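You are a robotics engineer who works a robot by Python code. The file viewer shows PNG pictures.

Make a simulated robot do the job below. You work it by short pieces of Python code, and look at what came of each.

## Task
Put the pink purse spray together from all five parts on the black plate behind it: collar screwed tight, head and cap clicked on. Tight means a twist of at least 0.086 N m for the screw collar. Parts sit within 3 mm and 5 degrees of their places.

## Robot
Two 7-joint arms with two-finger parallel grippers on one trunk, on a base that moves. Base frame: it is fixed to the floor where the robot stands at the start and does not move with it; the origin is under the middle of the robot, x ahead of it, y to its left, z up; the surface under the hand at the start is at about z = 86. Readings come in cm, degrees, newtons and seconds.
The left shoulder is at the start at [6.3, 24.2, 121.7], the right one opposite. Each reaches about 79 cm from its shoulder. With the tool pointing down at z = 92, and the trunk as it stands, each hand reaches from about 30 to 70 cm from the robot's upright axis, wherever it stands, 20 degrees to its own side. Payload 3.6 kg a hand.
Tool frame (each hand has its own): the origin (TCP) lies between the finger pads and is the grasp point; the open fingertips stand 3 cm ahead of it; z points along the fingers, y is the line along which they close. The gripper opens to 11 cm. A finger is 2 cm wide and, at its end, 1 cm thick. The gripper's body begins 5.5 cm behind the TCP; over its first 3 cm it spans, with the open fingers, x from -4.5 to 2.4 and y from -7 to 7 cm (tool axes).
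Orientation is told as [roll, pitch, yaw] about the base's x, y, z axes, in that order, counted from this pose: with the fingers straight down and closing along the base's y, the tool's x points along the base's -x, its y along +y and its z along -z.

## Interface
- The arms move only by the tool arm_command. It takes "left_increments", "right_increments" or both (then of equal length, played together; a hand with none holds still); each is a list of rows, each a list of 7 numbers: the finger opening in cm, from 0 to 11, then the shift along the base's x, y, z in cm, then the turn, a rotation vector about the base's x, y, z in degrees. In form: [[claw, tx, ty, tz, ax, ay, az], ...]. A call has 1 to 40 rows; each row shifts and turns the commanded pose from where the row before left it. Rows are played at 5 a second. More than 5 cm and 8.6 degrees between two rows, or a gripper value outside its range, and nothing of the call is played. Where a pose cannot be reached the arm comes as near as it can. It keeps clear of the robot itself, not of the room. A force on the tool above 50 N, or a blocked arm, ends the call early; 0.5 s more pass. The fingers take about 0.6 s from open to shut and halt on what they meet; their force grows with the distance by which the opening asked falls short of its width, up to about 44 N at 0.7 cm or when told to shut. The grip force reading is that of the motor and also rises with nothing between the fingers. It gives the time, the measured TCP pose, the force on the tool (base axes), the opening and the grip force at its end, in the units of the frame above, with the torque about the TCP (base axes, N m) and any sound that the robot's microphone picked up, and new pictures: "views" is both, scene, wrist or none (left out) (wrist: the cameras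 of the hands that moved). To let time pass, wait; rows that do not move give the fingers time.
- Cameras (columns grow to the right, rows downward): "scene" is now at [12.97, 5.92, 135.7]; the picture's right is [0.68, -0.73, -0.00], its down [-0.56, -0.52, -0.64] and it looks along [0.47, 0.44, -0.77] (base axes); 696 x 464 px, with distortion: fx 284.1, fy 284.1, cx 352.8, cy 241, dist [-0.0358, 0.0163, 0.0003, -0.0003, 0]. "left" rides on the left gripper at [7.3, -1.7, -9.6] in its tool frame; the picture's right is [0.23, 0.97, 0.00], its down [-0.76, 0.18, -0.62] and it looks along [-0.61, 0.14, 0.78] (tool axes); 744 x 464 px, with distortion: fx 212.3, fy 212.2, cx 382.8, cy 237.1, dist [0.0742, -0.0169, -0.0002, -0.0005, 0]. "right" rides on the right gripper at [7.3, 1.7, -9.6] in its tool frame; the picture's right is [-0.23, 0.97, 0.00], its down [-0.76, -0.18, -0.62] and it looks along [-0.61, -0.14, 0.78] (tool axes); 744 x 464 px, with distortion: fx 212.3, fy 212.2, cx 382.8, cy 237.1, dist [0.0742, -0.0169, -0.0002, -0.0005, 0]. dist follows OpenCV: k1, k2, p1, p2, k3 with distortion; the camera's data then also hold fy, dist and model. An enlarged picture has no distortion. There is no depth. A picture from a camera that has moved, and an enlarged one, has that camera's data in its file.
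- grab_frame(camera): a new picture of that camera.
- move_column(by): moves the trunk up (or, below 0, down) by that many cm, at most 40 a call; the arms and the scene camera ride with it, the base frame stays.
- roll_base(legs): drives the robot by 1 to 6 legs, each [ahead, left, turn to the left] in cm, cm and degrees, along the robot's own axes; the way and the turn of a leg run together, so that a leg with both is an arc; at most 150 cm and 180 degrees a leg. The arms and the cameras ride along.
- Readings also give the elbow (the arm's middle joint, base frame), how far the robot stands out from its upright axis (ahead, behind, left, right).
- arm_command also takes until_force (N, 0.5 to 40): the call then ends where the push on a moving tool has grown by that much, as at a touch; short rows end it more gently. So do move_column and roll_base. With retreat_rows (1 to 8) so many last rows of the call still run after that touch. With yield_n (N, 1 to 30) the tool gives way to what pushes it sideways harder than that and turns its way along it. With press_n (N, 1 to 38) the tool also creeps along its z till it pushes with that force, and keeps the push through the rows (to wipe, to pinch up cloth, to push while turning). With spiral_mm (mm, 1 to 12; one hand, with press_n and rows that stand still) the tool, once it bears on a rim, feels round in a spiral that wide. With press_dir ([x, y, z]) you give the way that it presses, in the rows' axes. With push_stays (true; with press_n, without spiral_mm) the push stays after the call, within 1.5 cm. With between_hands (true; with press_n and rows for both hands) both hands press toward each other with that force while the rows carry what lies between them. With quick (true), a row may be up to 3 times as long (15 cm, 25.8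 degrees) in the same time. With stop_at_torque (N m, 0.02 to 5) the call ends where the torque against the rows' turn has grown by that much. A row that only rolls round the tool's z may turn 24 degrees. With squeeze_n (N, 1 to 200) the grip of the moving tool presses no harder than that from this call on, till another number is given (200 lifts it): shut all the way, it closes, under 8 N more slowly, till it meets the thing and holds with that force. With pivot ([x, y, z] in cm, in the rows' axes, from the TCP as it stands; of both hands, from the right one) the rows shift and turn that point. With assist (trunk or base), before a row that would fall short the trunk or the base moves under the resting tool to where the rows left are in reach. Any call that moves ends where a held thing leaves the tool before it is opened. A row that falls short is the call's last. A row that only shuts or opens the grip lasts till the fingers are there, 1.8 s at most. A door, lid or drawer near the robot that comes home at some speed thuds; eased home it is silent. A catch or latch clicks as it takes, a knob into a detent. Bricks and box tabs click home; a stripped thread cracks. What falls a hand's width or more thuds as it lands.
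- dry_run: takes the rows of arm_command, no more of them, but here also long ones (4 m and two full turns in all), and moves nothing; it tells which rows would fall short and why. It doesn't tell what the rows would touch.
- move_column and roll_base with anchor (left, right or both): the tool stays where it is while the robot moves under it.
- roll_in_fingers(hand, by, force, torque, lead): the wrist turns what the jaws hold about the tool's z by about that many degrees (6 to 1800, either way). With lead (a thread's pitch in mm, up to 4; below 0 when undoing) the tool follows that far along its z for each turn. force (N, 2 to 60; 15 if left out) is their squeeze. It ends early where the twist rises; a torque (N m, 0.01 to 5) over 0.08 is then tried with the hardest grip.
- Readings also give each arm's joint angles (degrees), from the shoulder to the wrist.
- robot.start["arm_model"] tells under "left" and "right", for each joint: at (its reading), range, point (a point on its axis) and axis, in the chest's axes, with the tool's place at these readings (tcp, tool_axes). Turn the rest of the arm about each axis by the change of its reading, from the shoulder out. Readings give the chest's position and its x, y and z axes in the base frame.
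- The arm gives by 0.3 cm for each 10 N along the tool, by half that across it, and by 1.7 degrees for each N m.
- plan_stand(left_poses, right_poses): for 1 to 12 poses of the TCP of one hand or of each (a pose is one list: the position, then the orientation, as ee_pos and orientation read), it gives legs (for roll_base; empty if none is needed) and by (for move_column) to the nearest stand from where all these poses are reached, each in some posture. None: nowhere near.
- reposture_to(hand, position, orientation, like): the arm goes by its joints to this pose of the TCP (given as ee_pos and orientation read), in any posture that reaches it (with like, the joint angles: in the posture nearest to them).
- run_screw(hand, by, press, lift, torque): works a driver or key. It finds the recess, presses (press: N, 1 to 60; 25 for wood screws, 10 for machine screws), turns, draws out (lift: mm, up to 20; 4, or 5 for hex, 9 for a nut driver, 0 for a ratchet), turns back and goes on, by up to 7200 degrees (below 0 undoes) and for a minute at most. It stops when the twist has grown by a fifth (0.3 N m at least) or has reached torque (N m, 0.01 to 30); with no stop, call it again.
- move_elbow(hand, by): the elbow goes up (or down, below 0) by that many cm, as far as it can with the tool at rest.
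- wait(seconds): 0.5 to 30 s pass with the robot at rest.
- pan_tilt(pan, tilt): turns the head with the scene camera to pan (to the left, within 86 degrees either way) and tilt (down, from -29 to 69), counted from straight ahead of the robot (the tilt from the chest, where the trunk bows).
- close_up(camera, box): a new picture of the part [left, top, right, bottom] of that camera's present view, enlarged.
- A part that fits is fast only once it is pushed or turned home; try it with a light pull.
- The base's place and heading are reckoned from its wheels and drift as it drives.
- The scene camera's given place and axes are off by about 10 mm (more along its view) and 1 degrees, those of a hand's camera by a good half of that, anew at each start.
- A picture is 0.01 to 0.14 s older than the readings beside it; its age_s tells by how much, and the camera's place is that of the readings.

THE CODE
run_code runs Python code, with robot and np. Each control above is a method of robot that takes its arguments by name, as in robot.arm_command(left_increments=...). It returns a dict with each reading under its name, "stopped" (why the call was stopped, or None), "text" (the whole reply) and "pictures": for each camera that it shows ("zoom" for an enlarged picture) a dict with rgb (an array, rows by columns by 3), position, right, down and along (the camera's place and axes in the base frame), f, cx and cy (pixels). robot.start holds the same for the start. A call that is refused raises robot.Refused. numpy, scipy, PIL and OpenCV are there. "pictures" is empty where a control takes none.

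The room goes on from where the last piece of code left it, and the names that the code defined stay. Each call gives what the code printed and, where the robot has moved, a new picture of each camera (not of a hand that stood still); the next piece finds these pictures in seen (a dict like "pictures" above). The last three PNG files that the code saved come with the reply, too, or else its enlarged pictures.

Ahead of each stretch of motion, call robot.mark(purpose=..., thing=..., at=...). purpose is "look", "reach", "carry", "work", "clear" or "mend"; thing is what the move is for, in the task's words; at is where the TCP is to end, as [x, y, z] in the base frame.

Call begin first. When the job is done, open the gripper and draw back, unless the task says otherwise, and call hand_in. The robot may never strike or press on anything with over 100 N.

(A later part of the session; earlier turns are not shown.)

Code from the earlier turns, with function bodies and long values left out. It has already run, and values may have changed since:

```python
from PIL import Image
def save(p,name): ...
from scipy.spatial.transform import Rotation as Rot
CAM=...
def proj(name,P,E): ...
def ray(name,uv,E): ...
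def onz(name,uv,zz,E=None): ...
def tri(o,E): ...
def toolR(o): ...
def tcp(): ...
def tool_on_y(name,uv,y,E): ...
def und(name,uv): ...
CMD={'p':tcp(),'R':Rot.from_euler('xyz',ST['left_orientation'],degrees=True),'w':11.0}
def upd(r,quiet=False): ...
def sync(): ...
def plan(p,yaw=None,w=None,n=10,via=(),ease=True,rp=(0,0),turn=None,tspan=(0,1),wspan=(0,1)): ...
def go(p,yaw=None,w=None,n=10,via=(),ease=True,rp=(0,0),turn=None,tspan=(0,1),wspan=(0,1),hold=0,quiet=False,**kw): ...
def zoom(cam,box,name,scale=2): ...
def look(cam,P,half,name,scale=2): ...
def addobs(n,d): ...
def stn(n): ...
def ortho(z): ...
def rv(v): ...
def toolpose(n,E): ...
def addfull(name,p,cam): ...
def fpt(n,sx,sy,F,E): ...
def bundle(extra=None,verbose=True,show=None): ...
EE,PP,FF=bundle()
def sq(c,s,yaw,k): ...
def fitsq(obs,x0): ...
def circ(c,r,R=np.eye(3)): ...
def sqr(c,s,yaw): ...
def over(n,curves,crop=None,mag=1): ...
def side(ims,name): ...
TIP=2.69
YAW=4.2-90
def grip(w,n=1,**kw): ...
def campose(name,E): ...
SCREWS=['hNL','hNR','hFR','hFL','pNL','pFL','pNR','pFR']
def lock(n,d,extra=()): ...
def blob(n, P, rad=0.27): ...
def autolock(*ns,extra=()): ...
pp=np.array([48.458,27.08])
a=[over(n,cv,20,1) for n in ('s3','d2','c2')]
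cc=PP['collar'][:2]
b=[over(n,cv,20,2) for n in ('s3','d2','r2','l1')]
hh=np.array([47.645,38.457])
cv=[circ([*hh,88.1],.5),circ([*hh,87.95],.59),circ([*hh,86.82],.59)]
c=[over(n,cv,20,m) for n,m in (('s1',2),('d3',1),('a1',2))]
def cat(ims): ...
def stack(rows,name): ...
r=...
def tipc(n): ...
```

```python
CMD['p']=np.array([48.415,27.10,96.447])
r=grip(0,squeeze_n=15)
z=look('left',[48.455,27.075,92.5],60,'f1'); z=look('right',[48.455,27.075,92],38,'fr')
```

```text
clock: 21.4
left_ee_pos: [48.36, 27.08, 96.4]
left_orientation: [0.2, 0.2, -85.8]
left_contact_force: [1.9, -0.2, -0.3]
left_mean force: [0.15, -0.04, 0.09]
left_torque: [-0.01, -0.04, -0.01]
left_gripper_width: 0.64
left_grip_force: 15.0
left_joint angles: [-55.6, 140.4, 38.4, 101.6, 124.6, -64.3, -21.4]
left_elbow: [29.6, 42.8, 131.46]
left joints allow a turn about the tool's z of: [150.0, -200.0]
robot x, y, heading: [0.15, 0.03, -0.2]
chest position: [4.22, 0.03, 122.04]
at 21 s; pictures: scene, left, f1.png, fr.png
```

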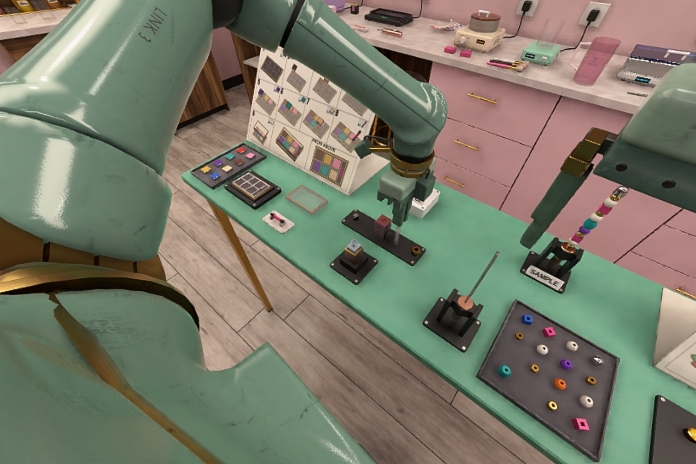

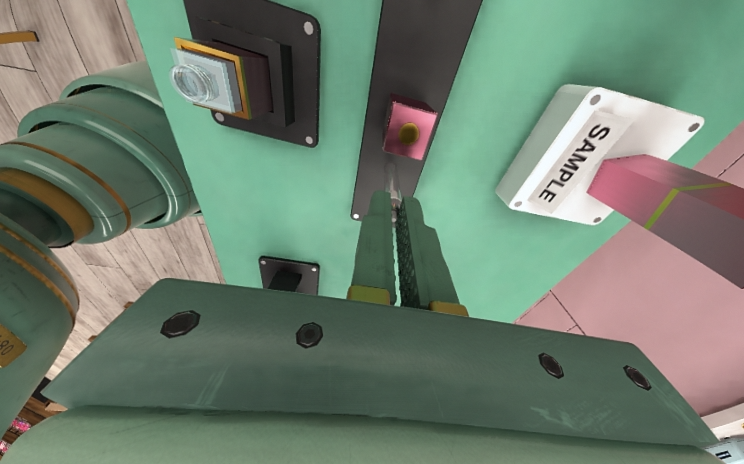

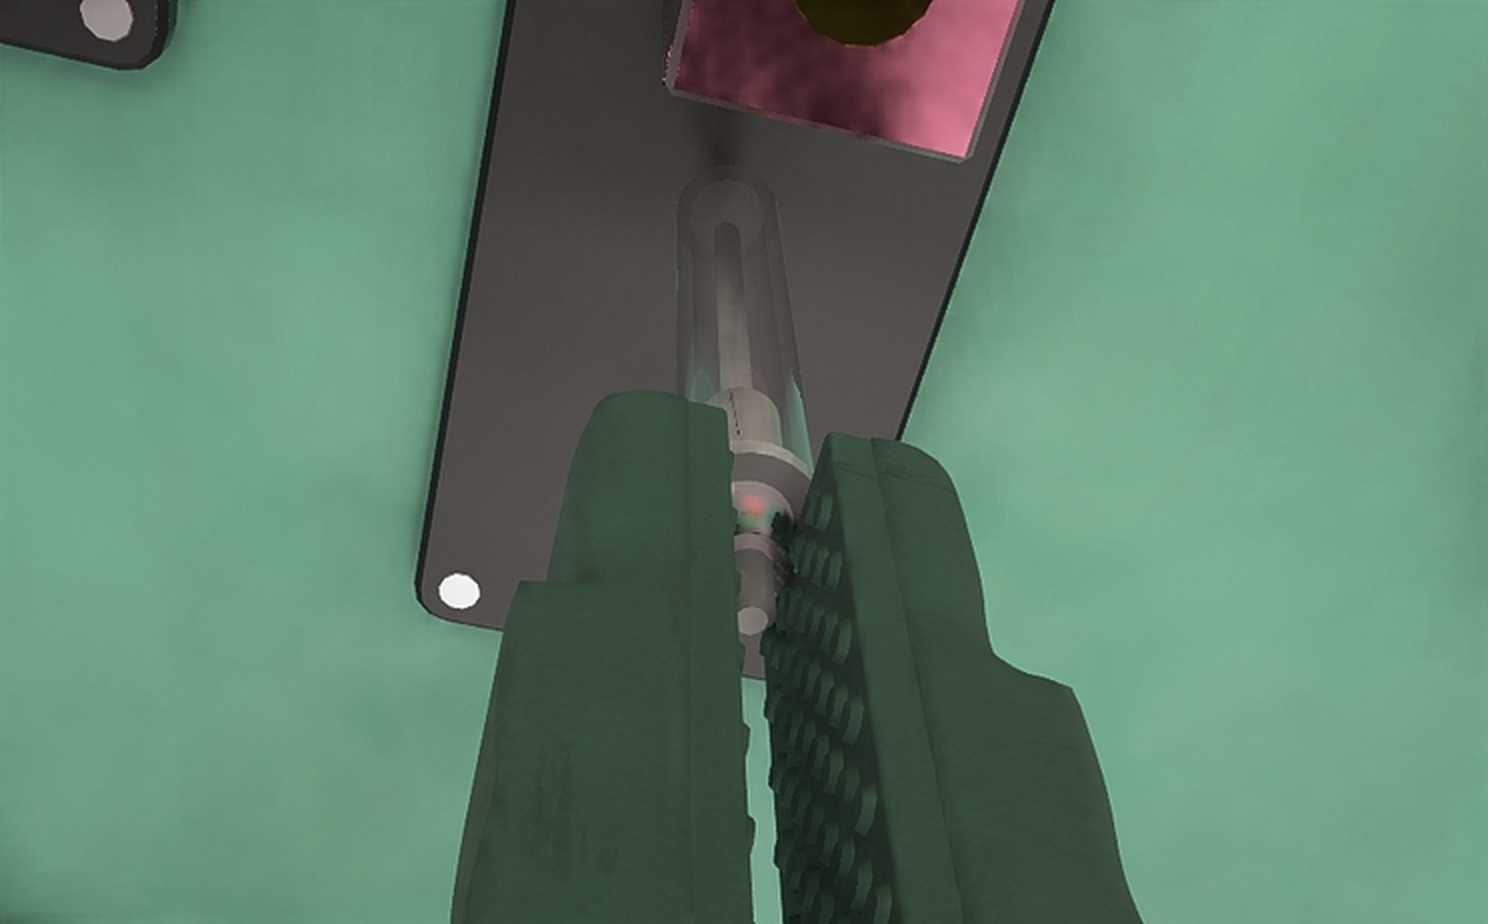

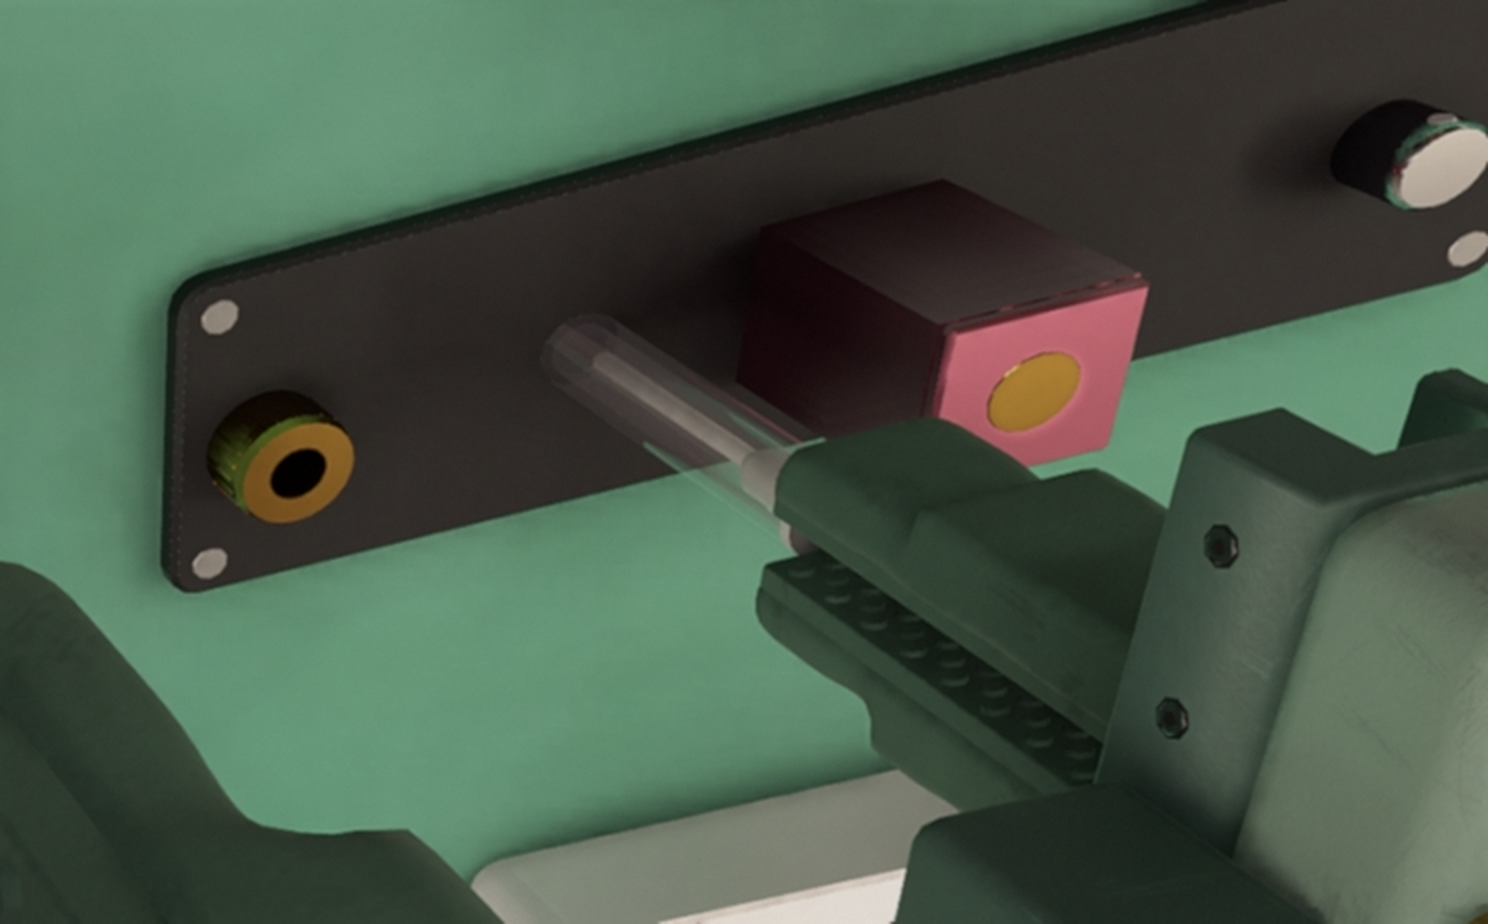

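```python
robot.mark(purpose='carry',thing='pump into the vial',at=[38.22,30.17,96.75])
r=go([38.215,30.165,103.35],n=22,via=[[48.43,27.09,99.5],[48.43,27.09,103.0],[47.3,27.45,104.0],[40,29.65,104.0]])
z=look('left',[38.23,30.15,93.0],62,'g1'); z=look('scene',[38.23,30.15,94],30,'gs'); z=look('right',[38.23,30.15,94],42,'gr')
```

```text
clock: 26.0
left_ee_pos: [38.11, 30.16, 103.38]
left_orientation: [0.3, 0.2, -85.8]
left_contact_force: [0.6, -0.1, 0.9]
left_torque: [0.01, 0.0, -0.03]
left_gripper_width: 0.65
left_grip_force: 15.7
left_joint angles: [-32.3, 124.2, 29.4, 126.4, 124.2, -74.6, -11.9]
left_elbow: [20.11, 49.12, 134.74]
left joints allow a turn about the tool's z of: [170.0, -200.0]
robot x, y, heading: [0.15, 0.03, -0.2]
chest position: [4.19, 0.05, 122.08]
at 26 s; pictures: scene, left, g1.png, gs.png, gr.png
```

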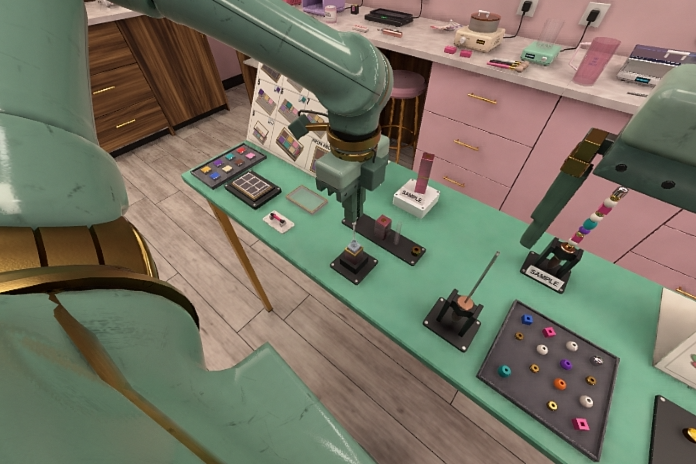

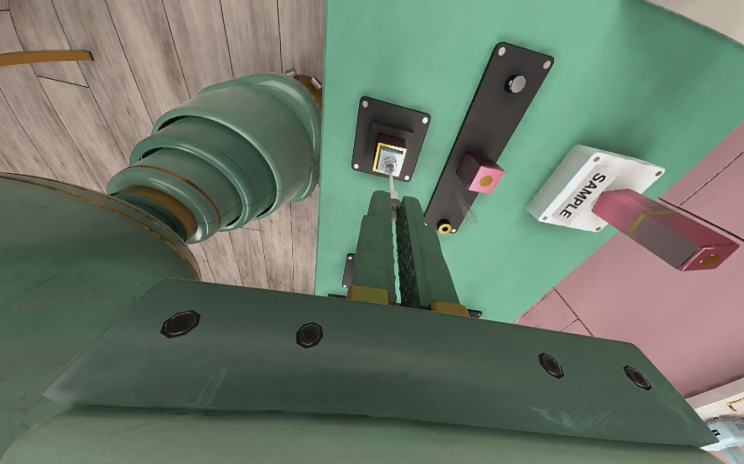

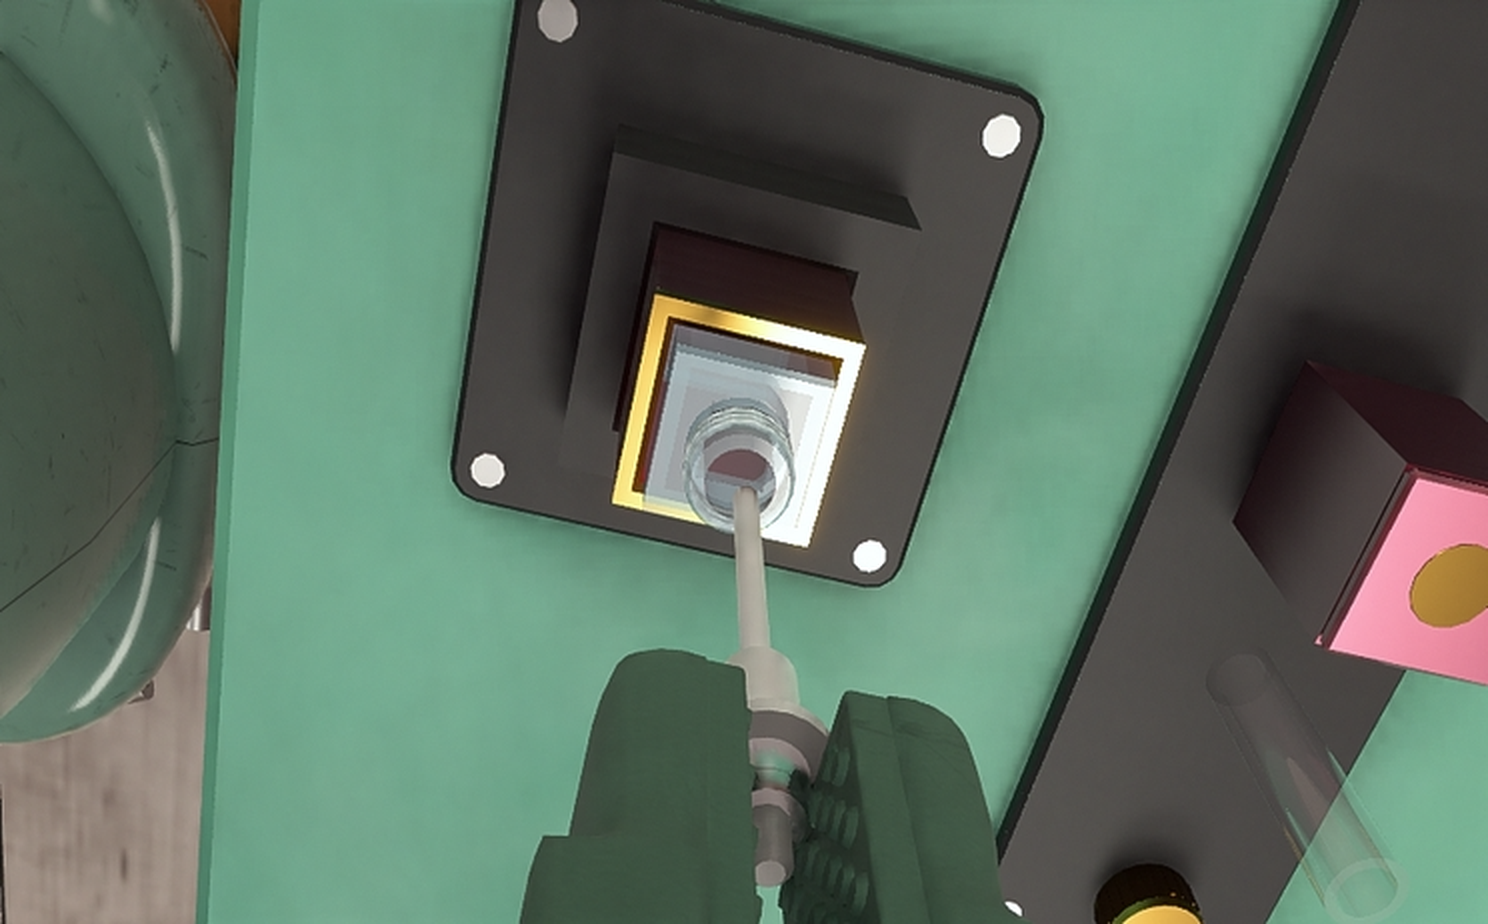

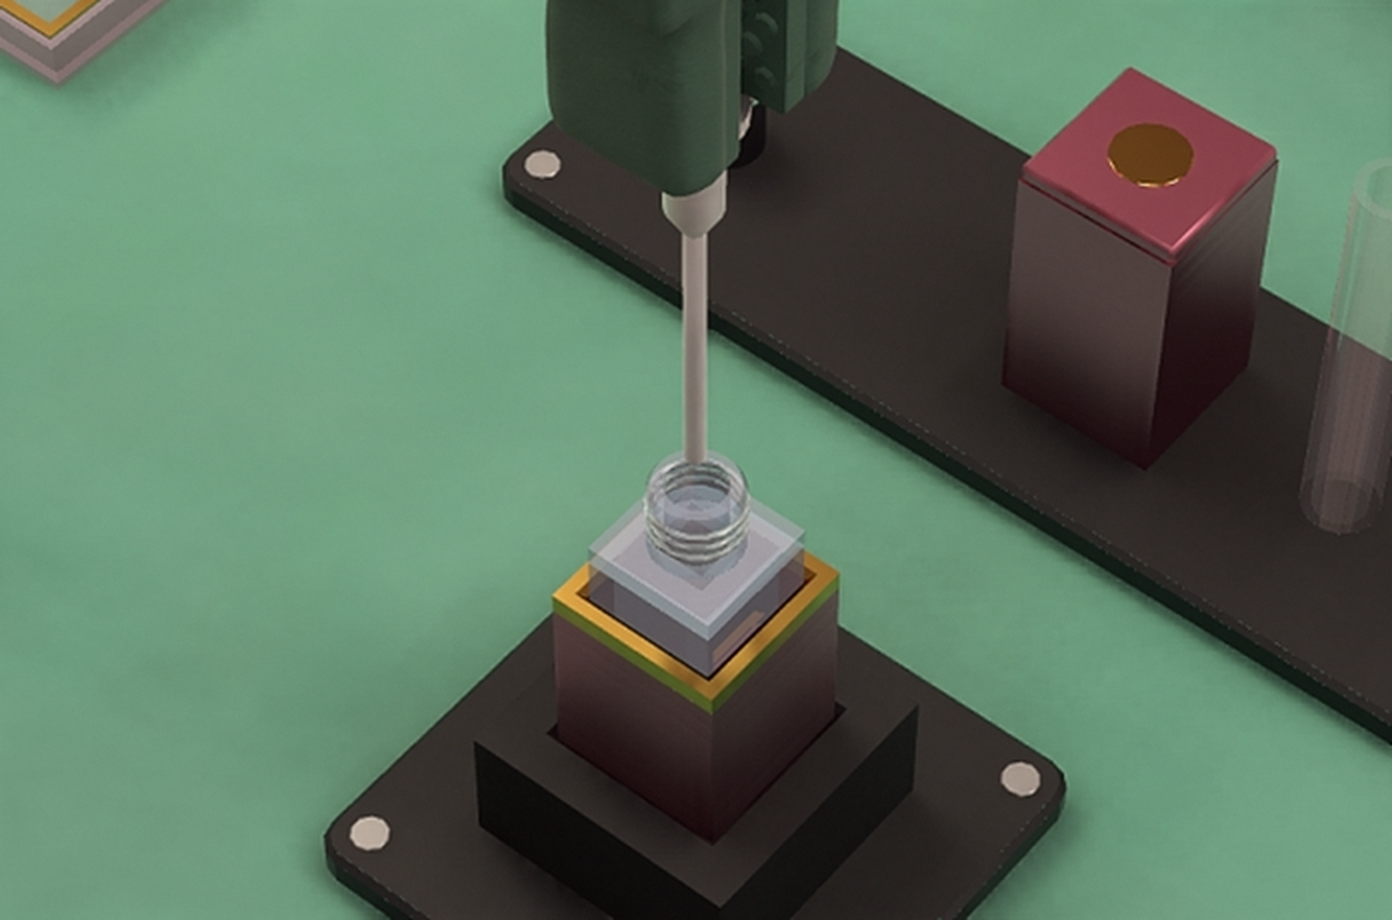

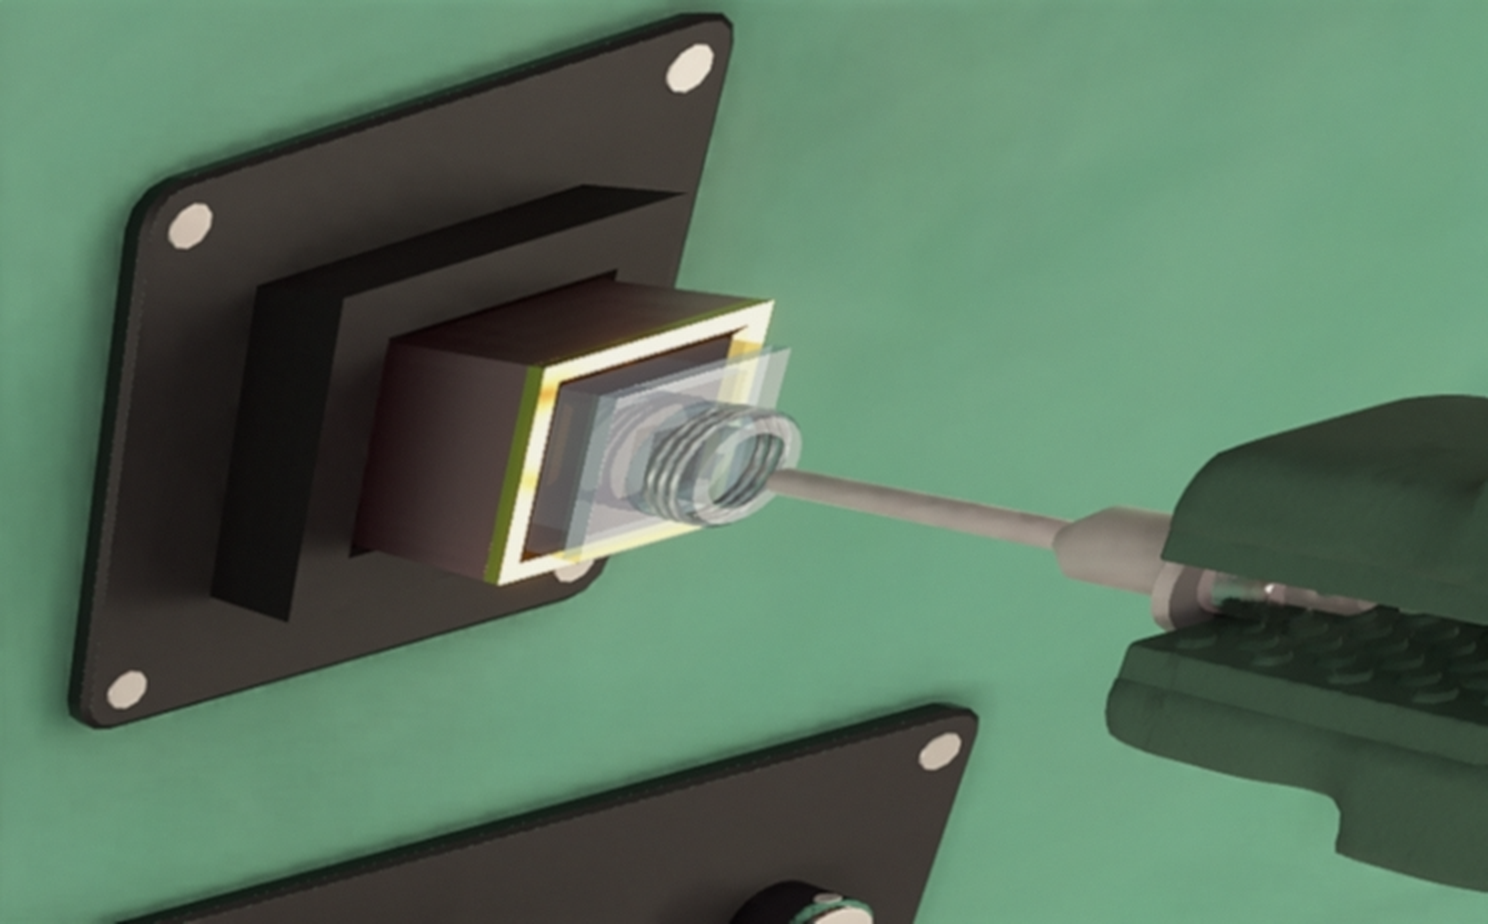

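```python
def autolock(*ns,extra=()):
    ob=[(n,k,blob(n,PP[k])) for n in ns for k in SCREWS if not (k=='hFL' and CAM[n]!='left')]; ob=[o for o in ob if o[2] is not None]
    print([(o[0],o[1]) for o in ob]); lock(ns[0],{},extra=ob+list(extra))
autolock('g1'); autolock('gs'); autolock('gr')
end=tri({'g1':(746,498),'gs':(696,455),'gr':(783,482)},EE); mid=tri({'gs':(694,226),'gr':(1069,535),'g1':(756,660)},EE)
neck=tri({'g1':(739,482),'gs':(697,488),'gr':(749,469)},EE)
print(end,mid,neck,tipc('g1'))
if np.linalg.norm(end[:2]-[38.228,30.148])<.15:
    t=tipc('g1'); d=np.array([38.228,30.165])-t[:2]; print(d)
    r=go([CMD['p'][0]+d[0],CMD['p'][1]+d[1],96.55],n=18,until_force=6)
    z=look('left',[38.23,30.15,93.0],62,'h1'); z=look('scene',[38.23,30.15,93],26,'hs'); z=look('right',[38.23,30.15,93],38,'hr')
```

```text
[('g1', 'hNR'), ('g1', 'hFR'), ('g1', 'hFL')]
lock g1 [ 0.071  0.005 -0.038  0.008 -0.029  0.032] [ 0.4  0.4 -0.2 -0.5 -0.   0.1]
  true tcp [ 38.181  30.165 103.342]
[('gs', 'hNL'), ('gs', 'hFR'), ('gs', 'pNL')]
lock gs [-0.004 -0.002  0.02  -0.016  0.01   0.018] [ 0.  -0.1 -0.2 -0.1  0.2  0.2]
[('gr', 'hNL'), ('gr', 'hNR'), ('gr', 'hFR'), ('gr', 'pNL')]
lock gr [-0.002  0.004  0.016 -0.009  0.014 -0.014] [ 0.3  0.3 -0.5  0.   0.2 -0.2 -0.  -0.2]
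[38.255 30.183 94.338] [38.222 30.195 98.447] [38.196 30.139 93.79 ] [ 38.196  30.176 100.652]
[ 0.032 -0.011]
clock: 30.7
left_ee_pos: [38.12, 30.34, 96.74]
left_orientation: [0.3, 0.2, -85.8]
left_contact_force: [0.3, -0.2, 2.3]
left_torque: [-0.01, 0.0, 0.02]
left_gripper_width: 0.65
left_grip_force: 15.9
left_joint angles: [-44.0, 125.1, 29.2, 125.3, 111.1, -65.8, -10.1]
left_elbow: [22.65, 48.77, 131.72]
left joints allow a turn about the tool's z of: [170.0, -190.0]
robot x, y, heading: [0.15, 0.03, -0.2]
chest position: [4.32, -0.02, 121.92]
stopped in row 18 (left hand): the force on the tool changed by as much as was asked; the commanded pose now lies on the row's line, as far along as the tool got
STOPPED stopped in row 18 (left hand): the force on the tool changed by as much as was asked; the commanded pose now lies on the row's line, as far along as the tool got
at 31 s; pictures: scene, left, h1.png, hs.png, hr.png
```

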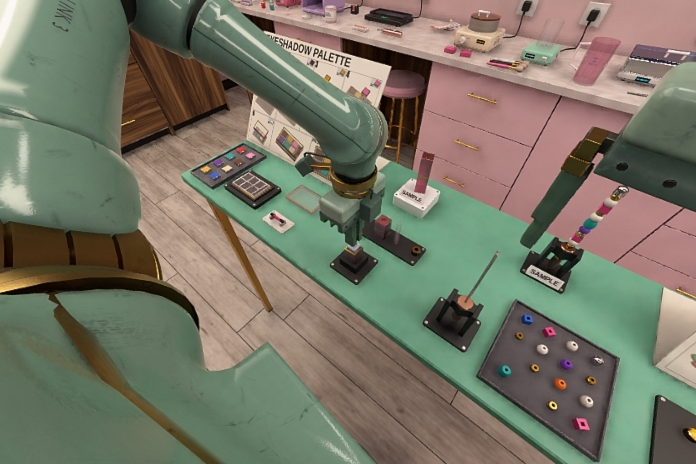

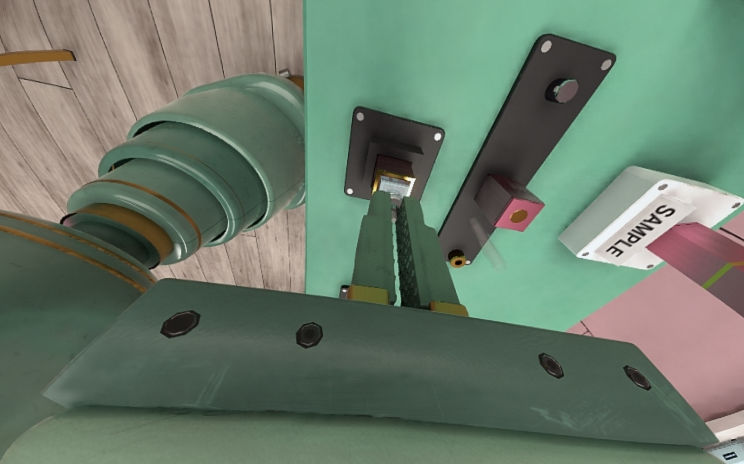

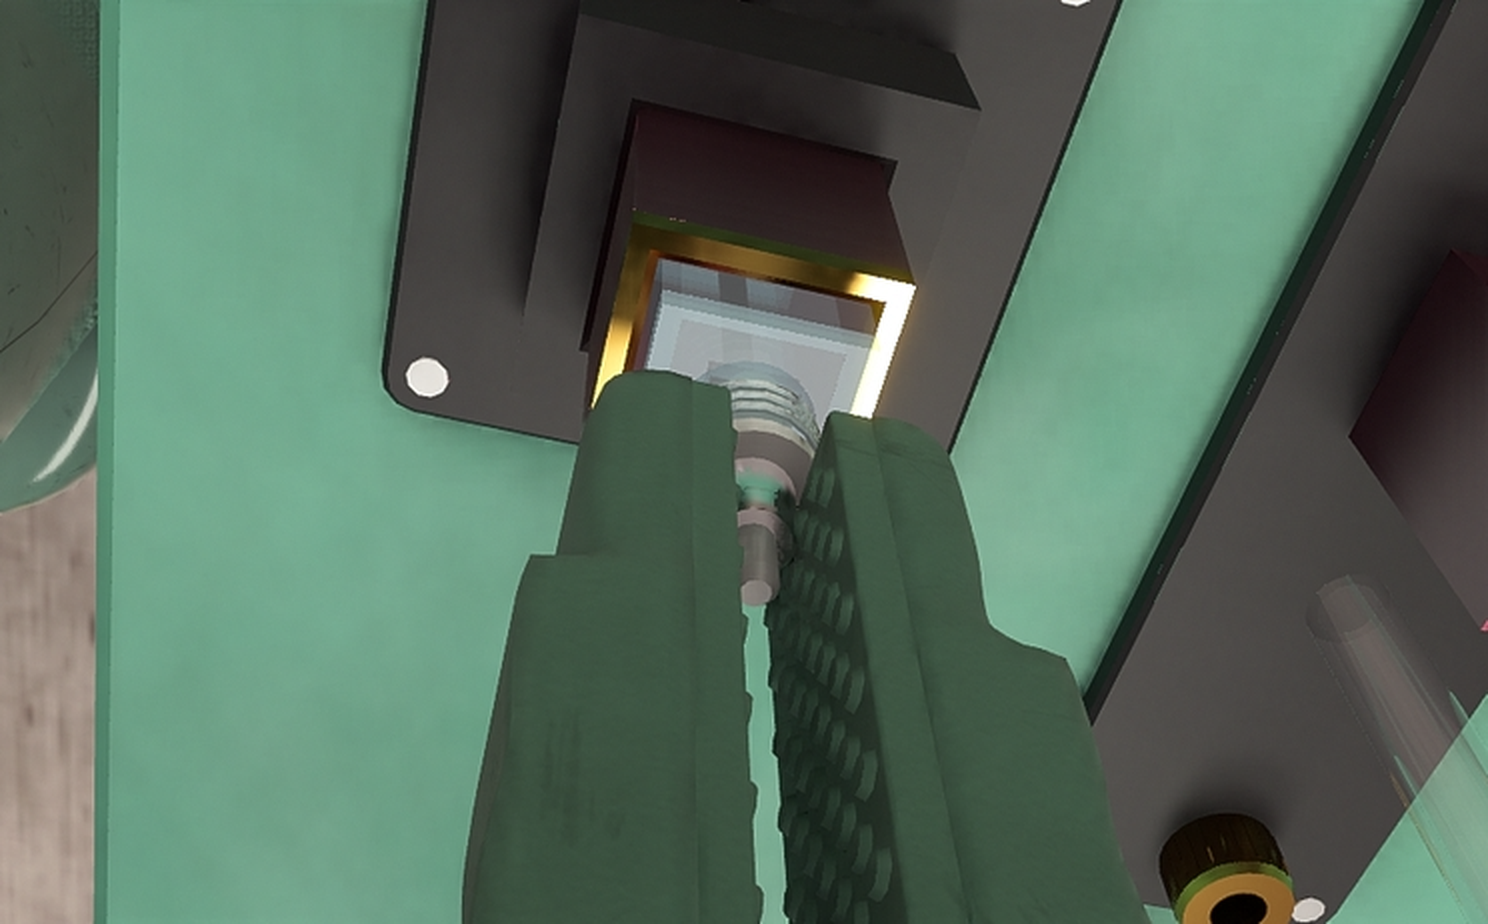

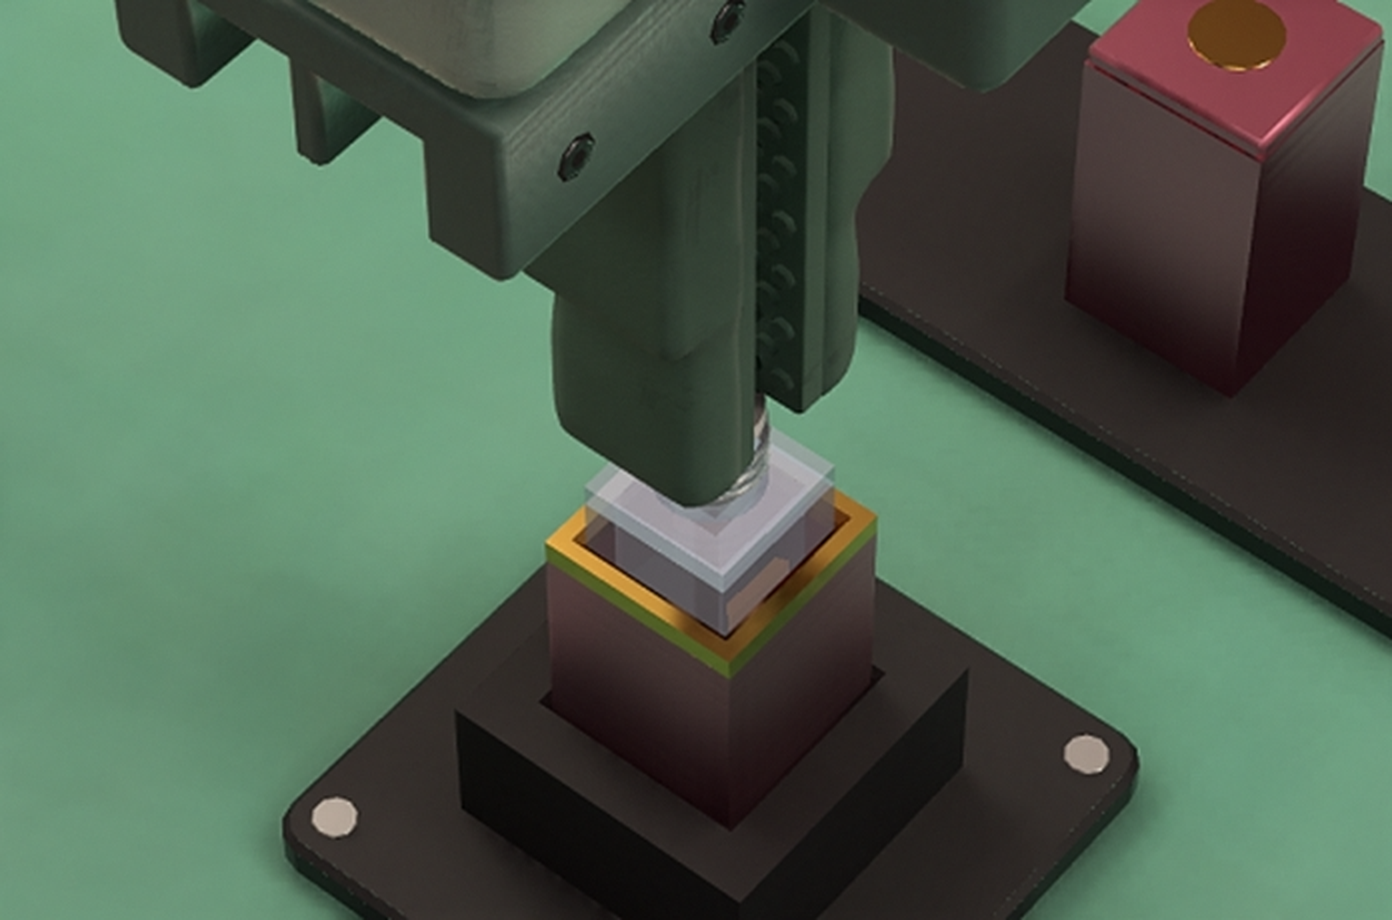

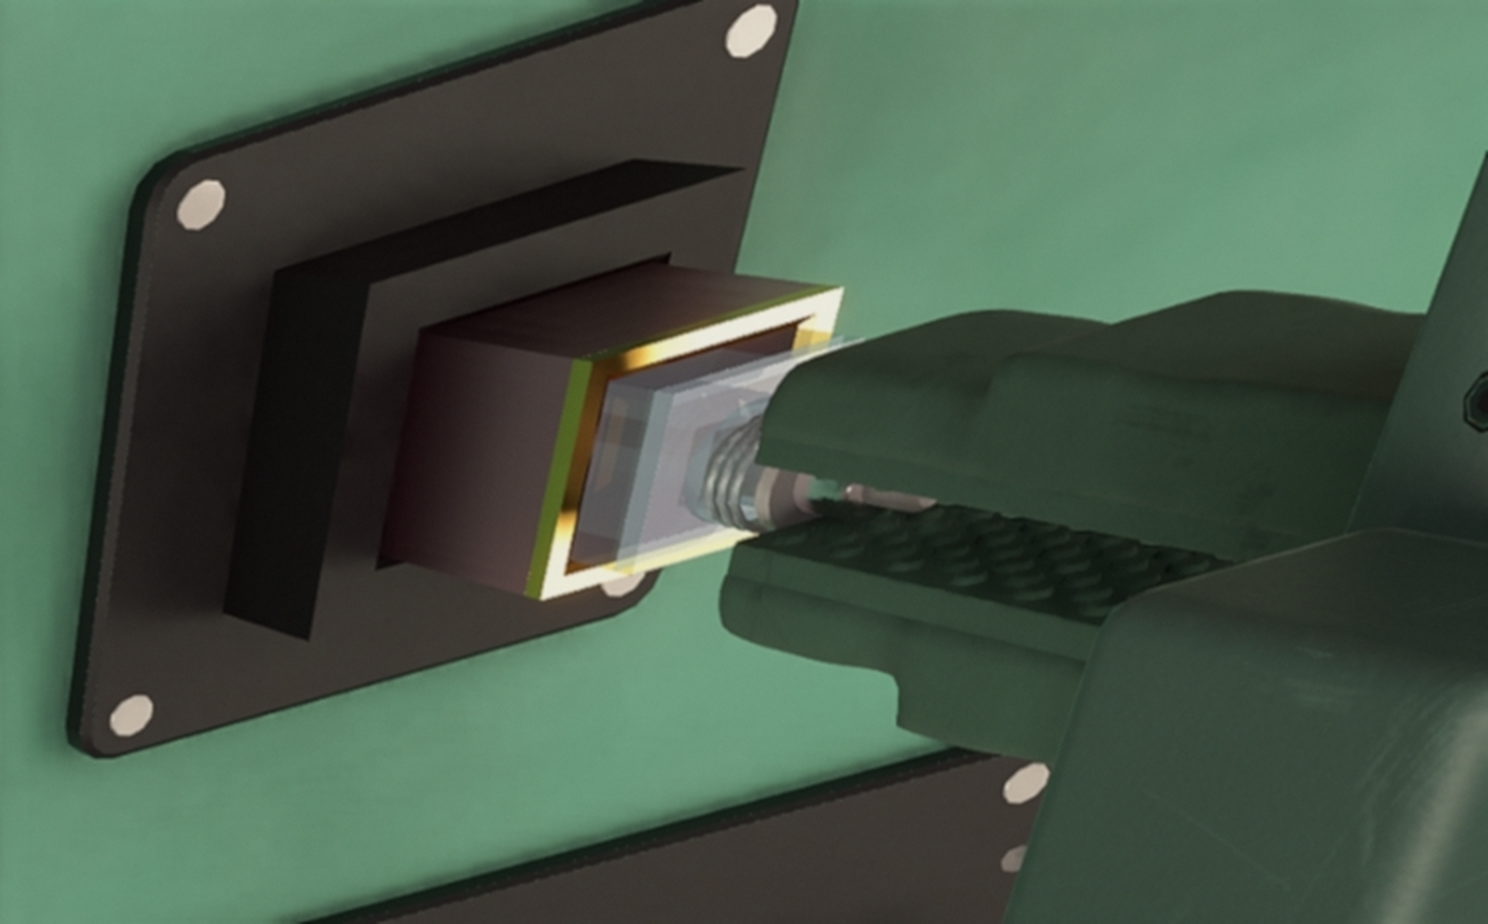

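```python
autolock('h1',extra=[('h1','pFR',(1309,910))])
p,T=toolpose('h1',EE); print(p,tipc('h1'))
CMD['p']=p-np.array([0,0,.05]); CMD['R']=Rot.from_euler('xyz',[0.25,0.15,YAW],degrees=True)
robot.mark(purpose='clear',thing='pump',at=[38.3,30.1,98.6])
r=robot.arm_command(left_increments=[[2.2,0,0,0,0,0,0]]); upd(r,True); CMD['w']=2.2
robot.mark(purpose='reach',thing='screw collar',at=[49.047,22.306,89.82])
r=go([49.047,22.306,89.82],yaw=YAW,w=3.2,n=17,via=[[38.35,30.0,98.6],[43,25.5,98.9],[48,22.6,95.5],[49.03,22.31,92.3]],wspan=(0,.2))
z=look('left',[49.05,22.3,88],62,'i1'); z=look('scene',[43,28,91],36,'is'); z=look('right',[38.23,30.15,92],38,'ir')
```

```text
[('h1', 'hNR')]
lock h1 [ 0.059 -0.164  0.04  -0.059 -0.006 -0.013] [ 0.2  0.4 -0.2  0. ]
  true tcp [38.179 30.176 96.78 ]
[38.179 30.176 96.78 ] [38.192 30.183 94.09 ]
clock: 34.6
left_ee_pos: [49.04, 22.38, 91.48]
left_orientation: [0.1, 0.2, -85.8]
left_contact_force: [0.2, 0.6, 0.2]
left_torque: [0.0, 0.03, 0.01]
left_gripper_width: 3.09
left_grip_force: 0.1
left_joint angles: [-66.2, 147.1, 43.7, 97.2, 118.5, -61.4, -14.9]
left_elbow: [32.96, 39.59, 127.67]
left hand out of reach, approached as far as the arm can: row 15 (row 15: joint 1, 2 at its end (1 is at the shoulder); short by 0.9 cm and 0.0 degrees)
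left joints allow a turn about the tool's z of: [150.0, -180.0]
robot x, y, heading: [0.15, 0.03, -0.2]
chest position: [4.35, -0.01, 121.93]
at 35 s; pictures: scene, left, i1.png, is.png, ir.png
```

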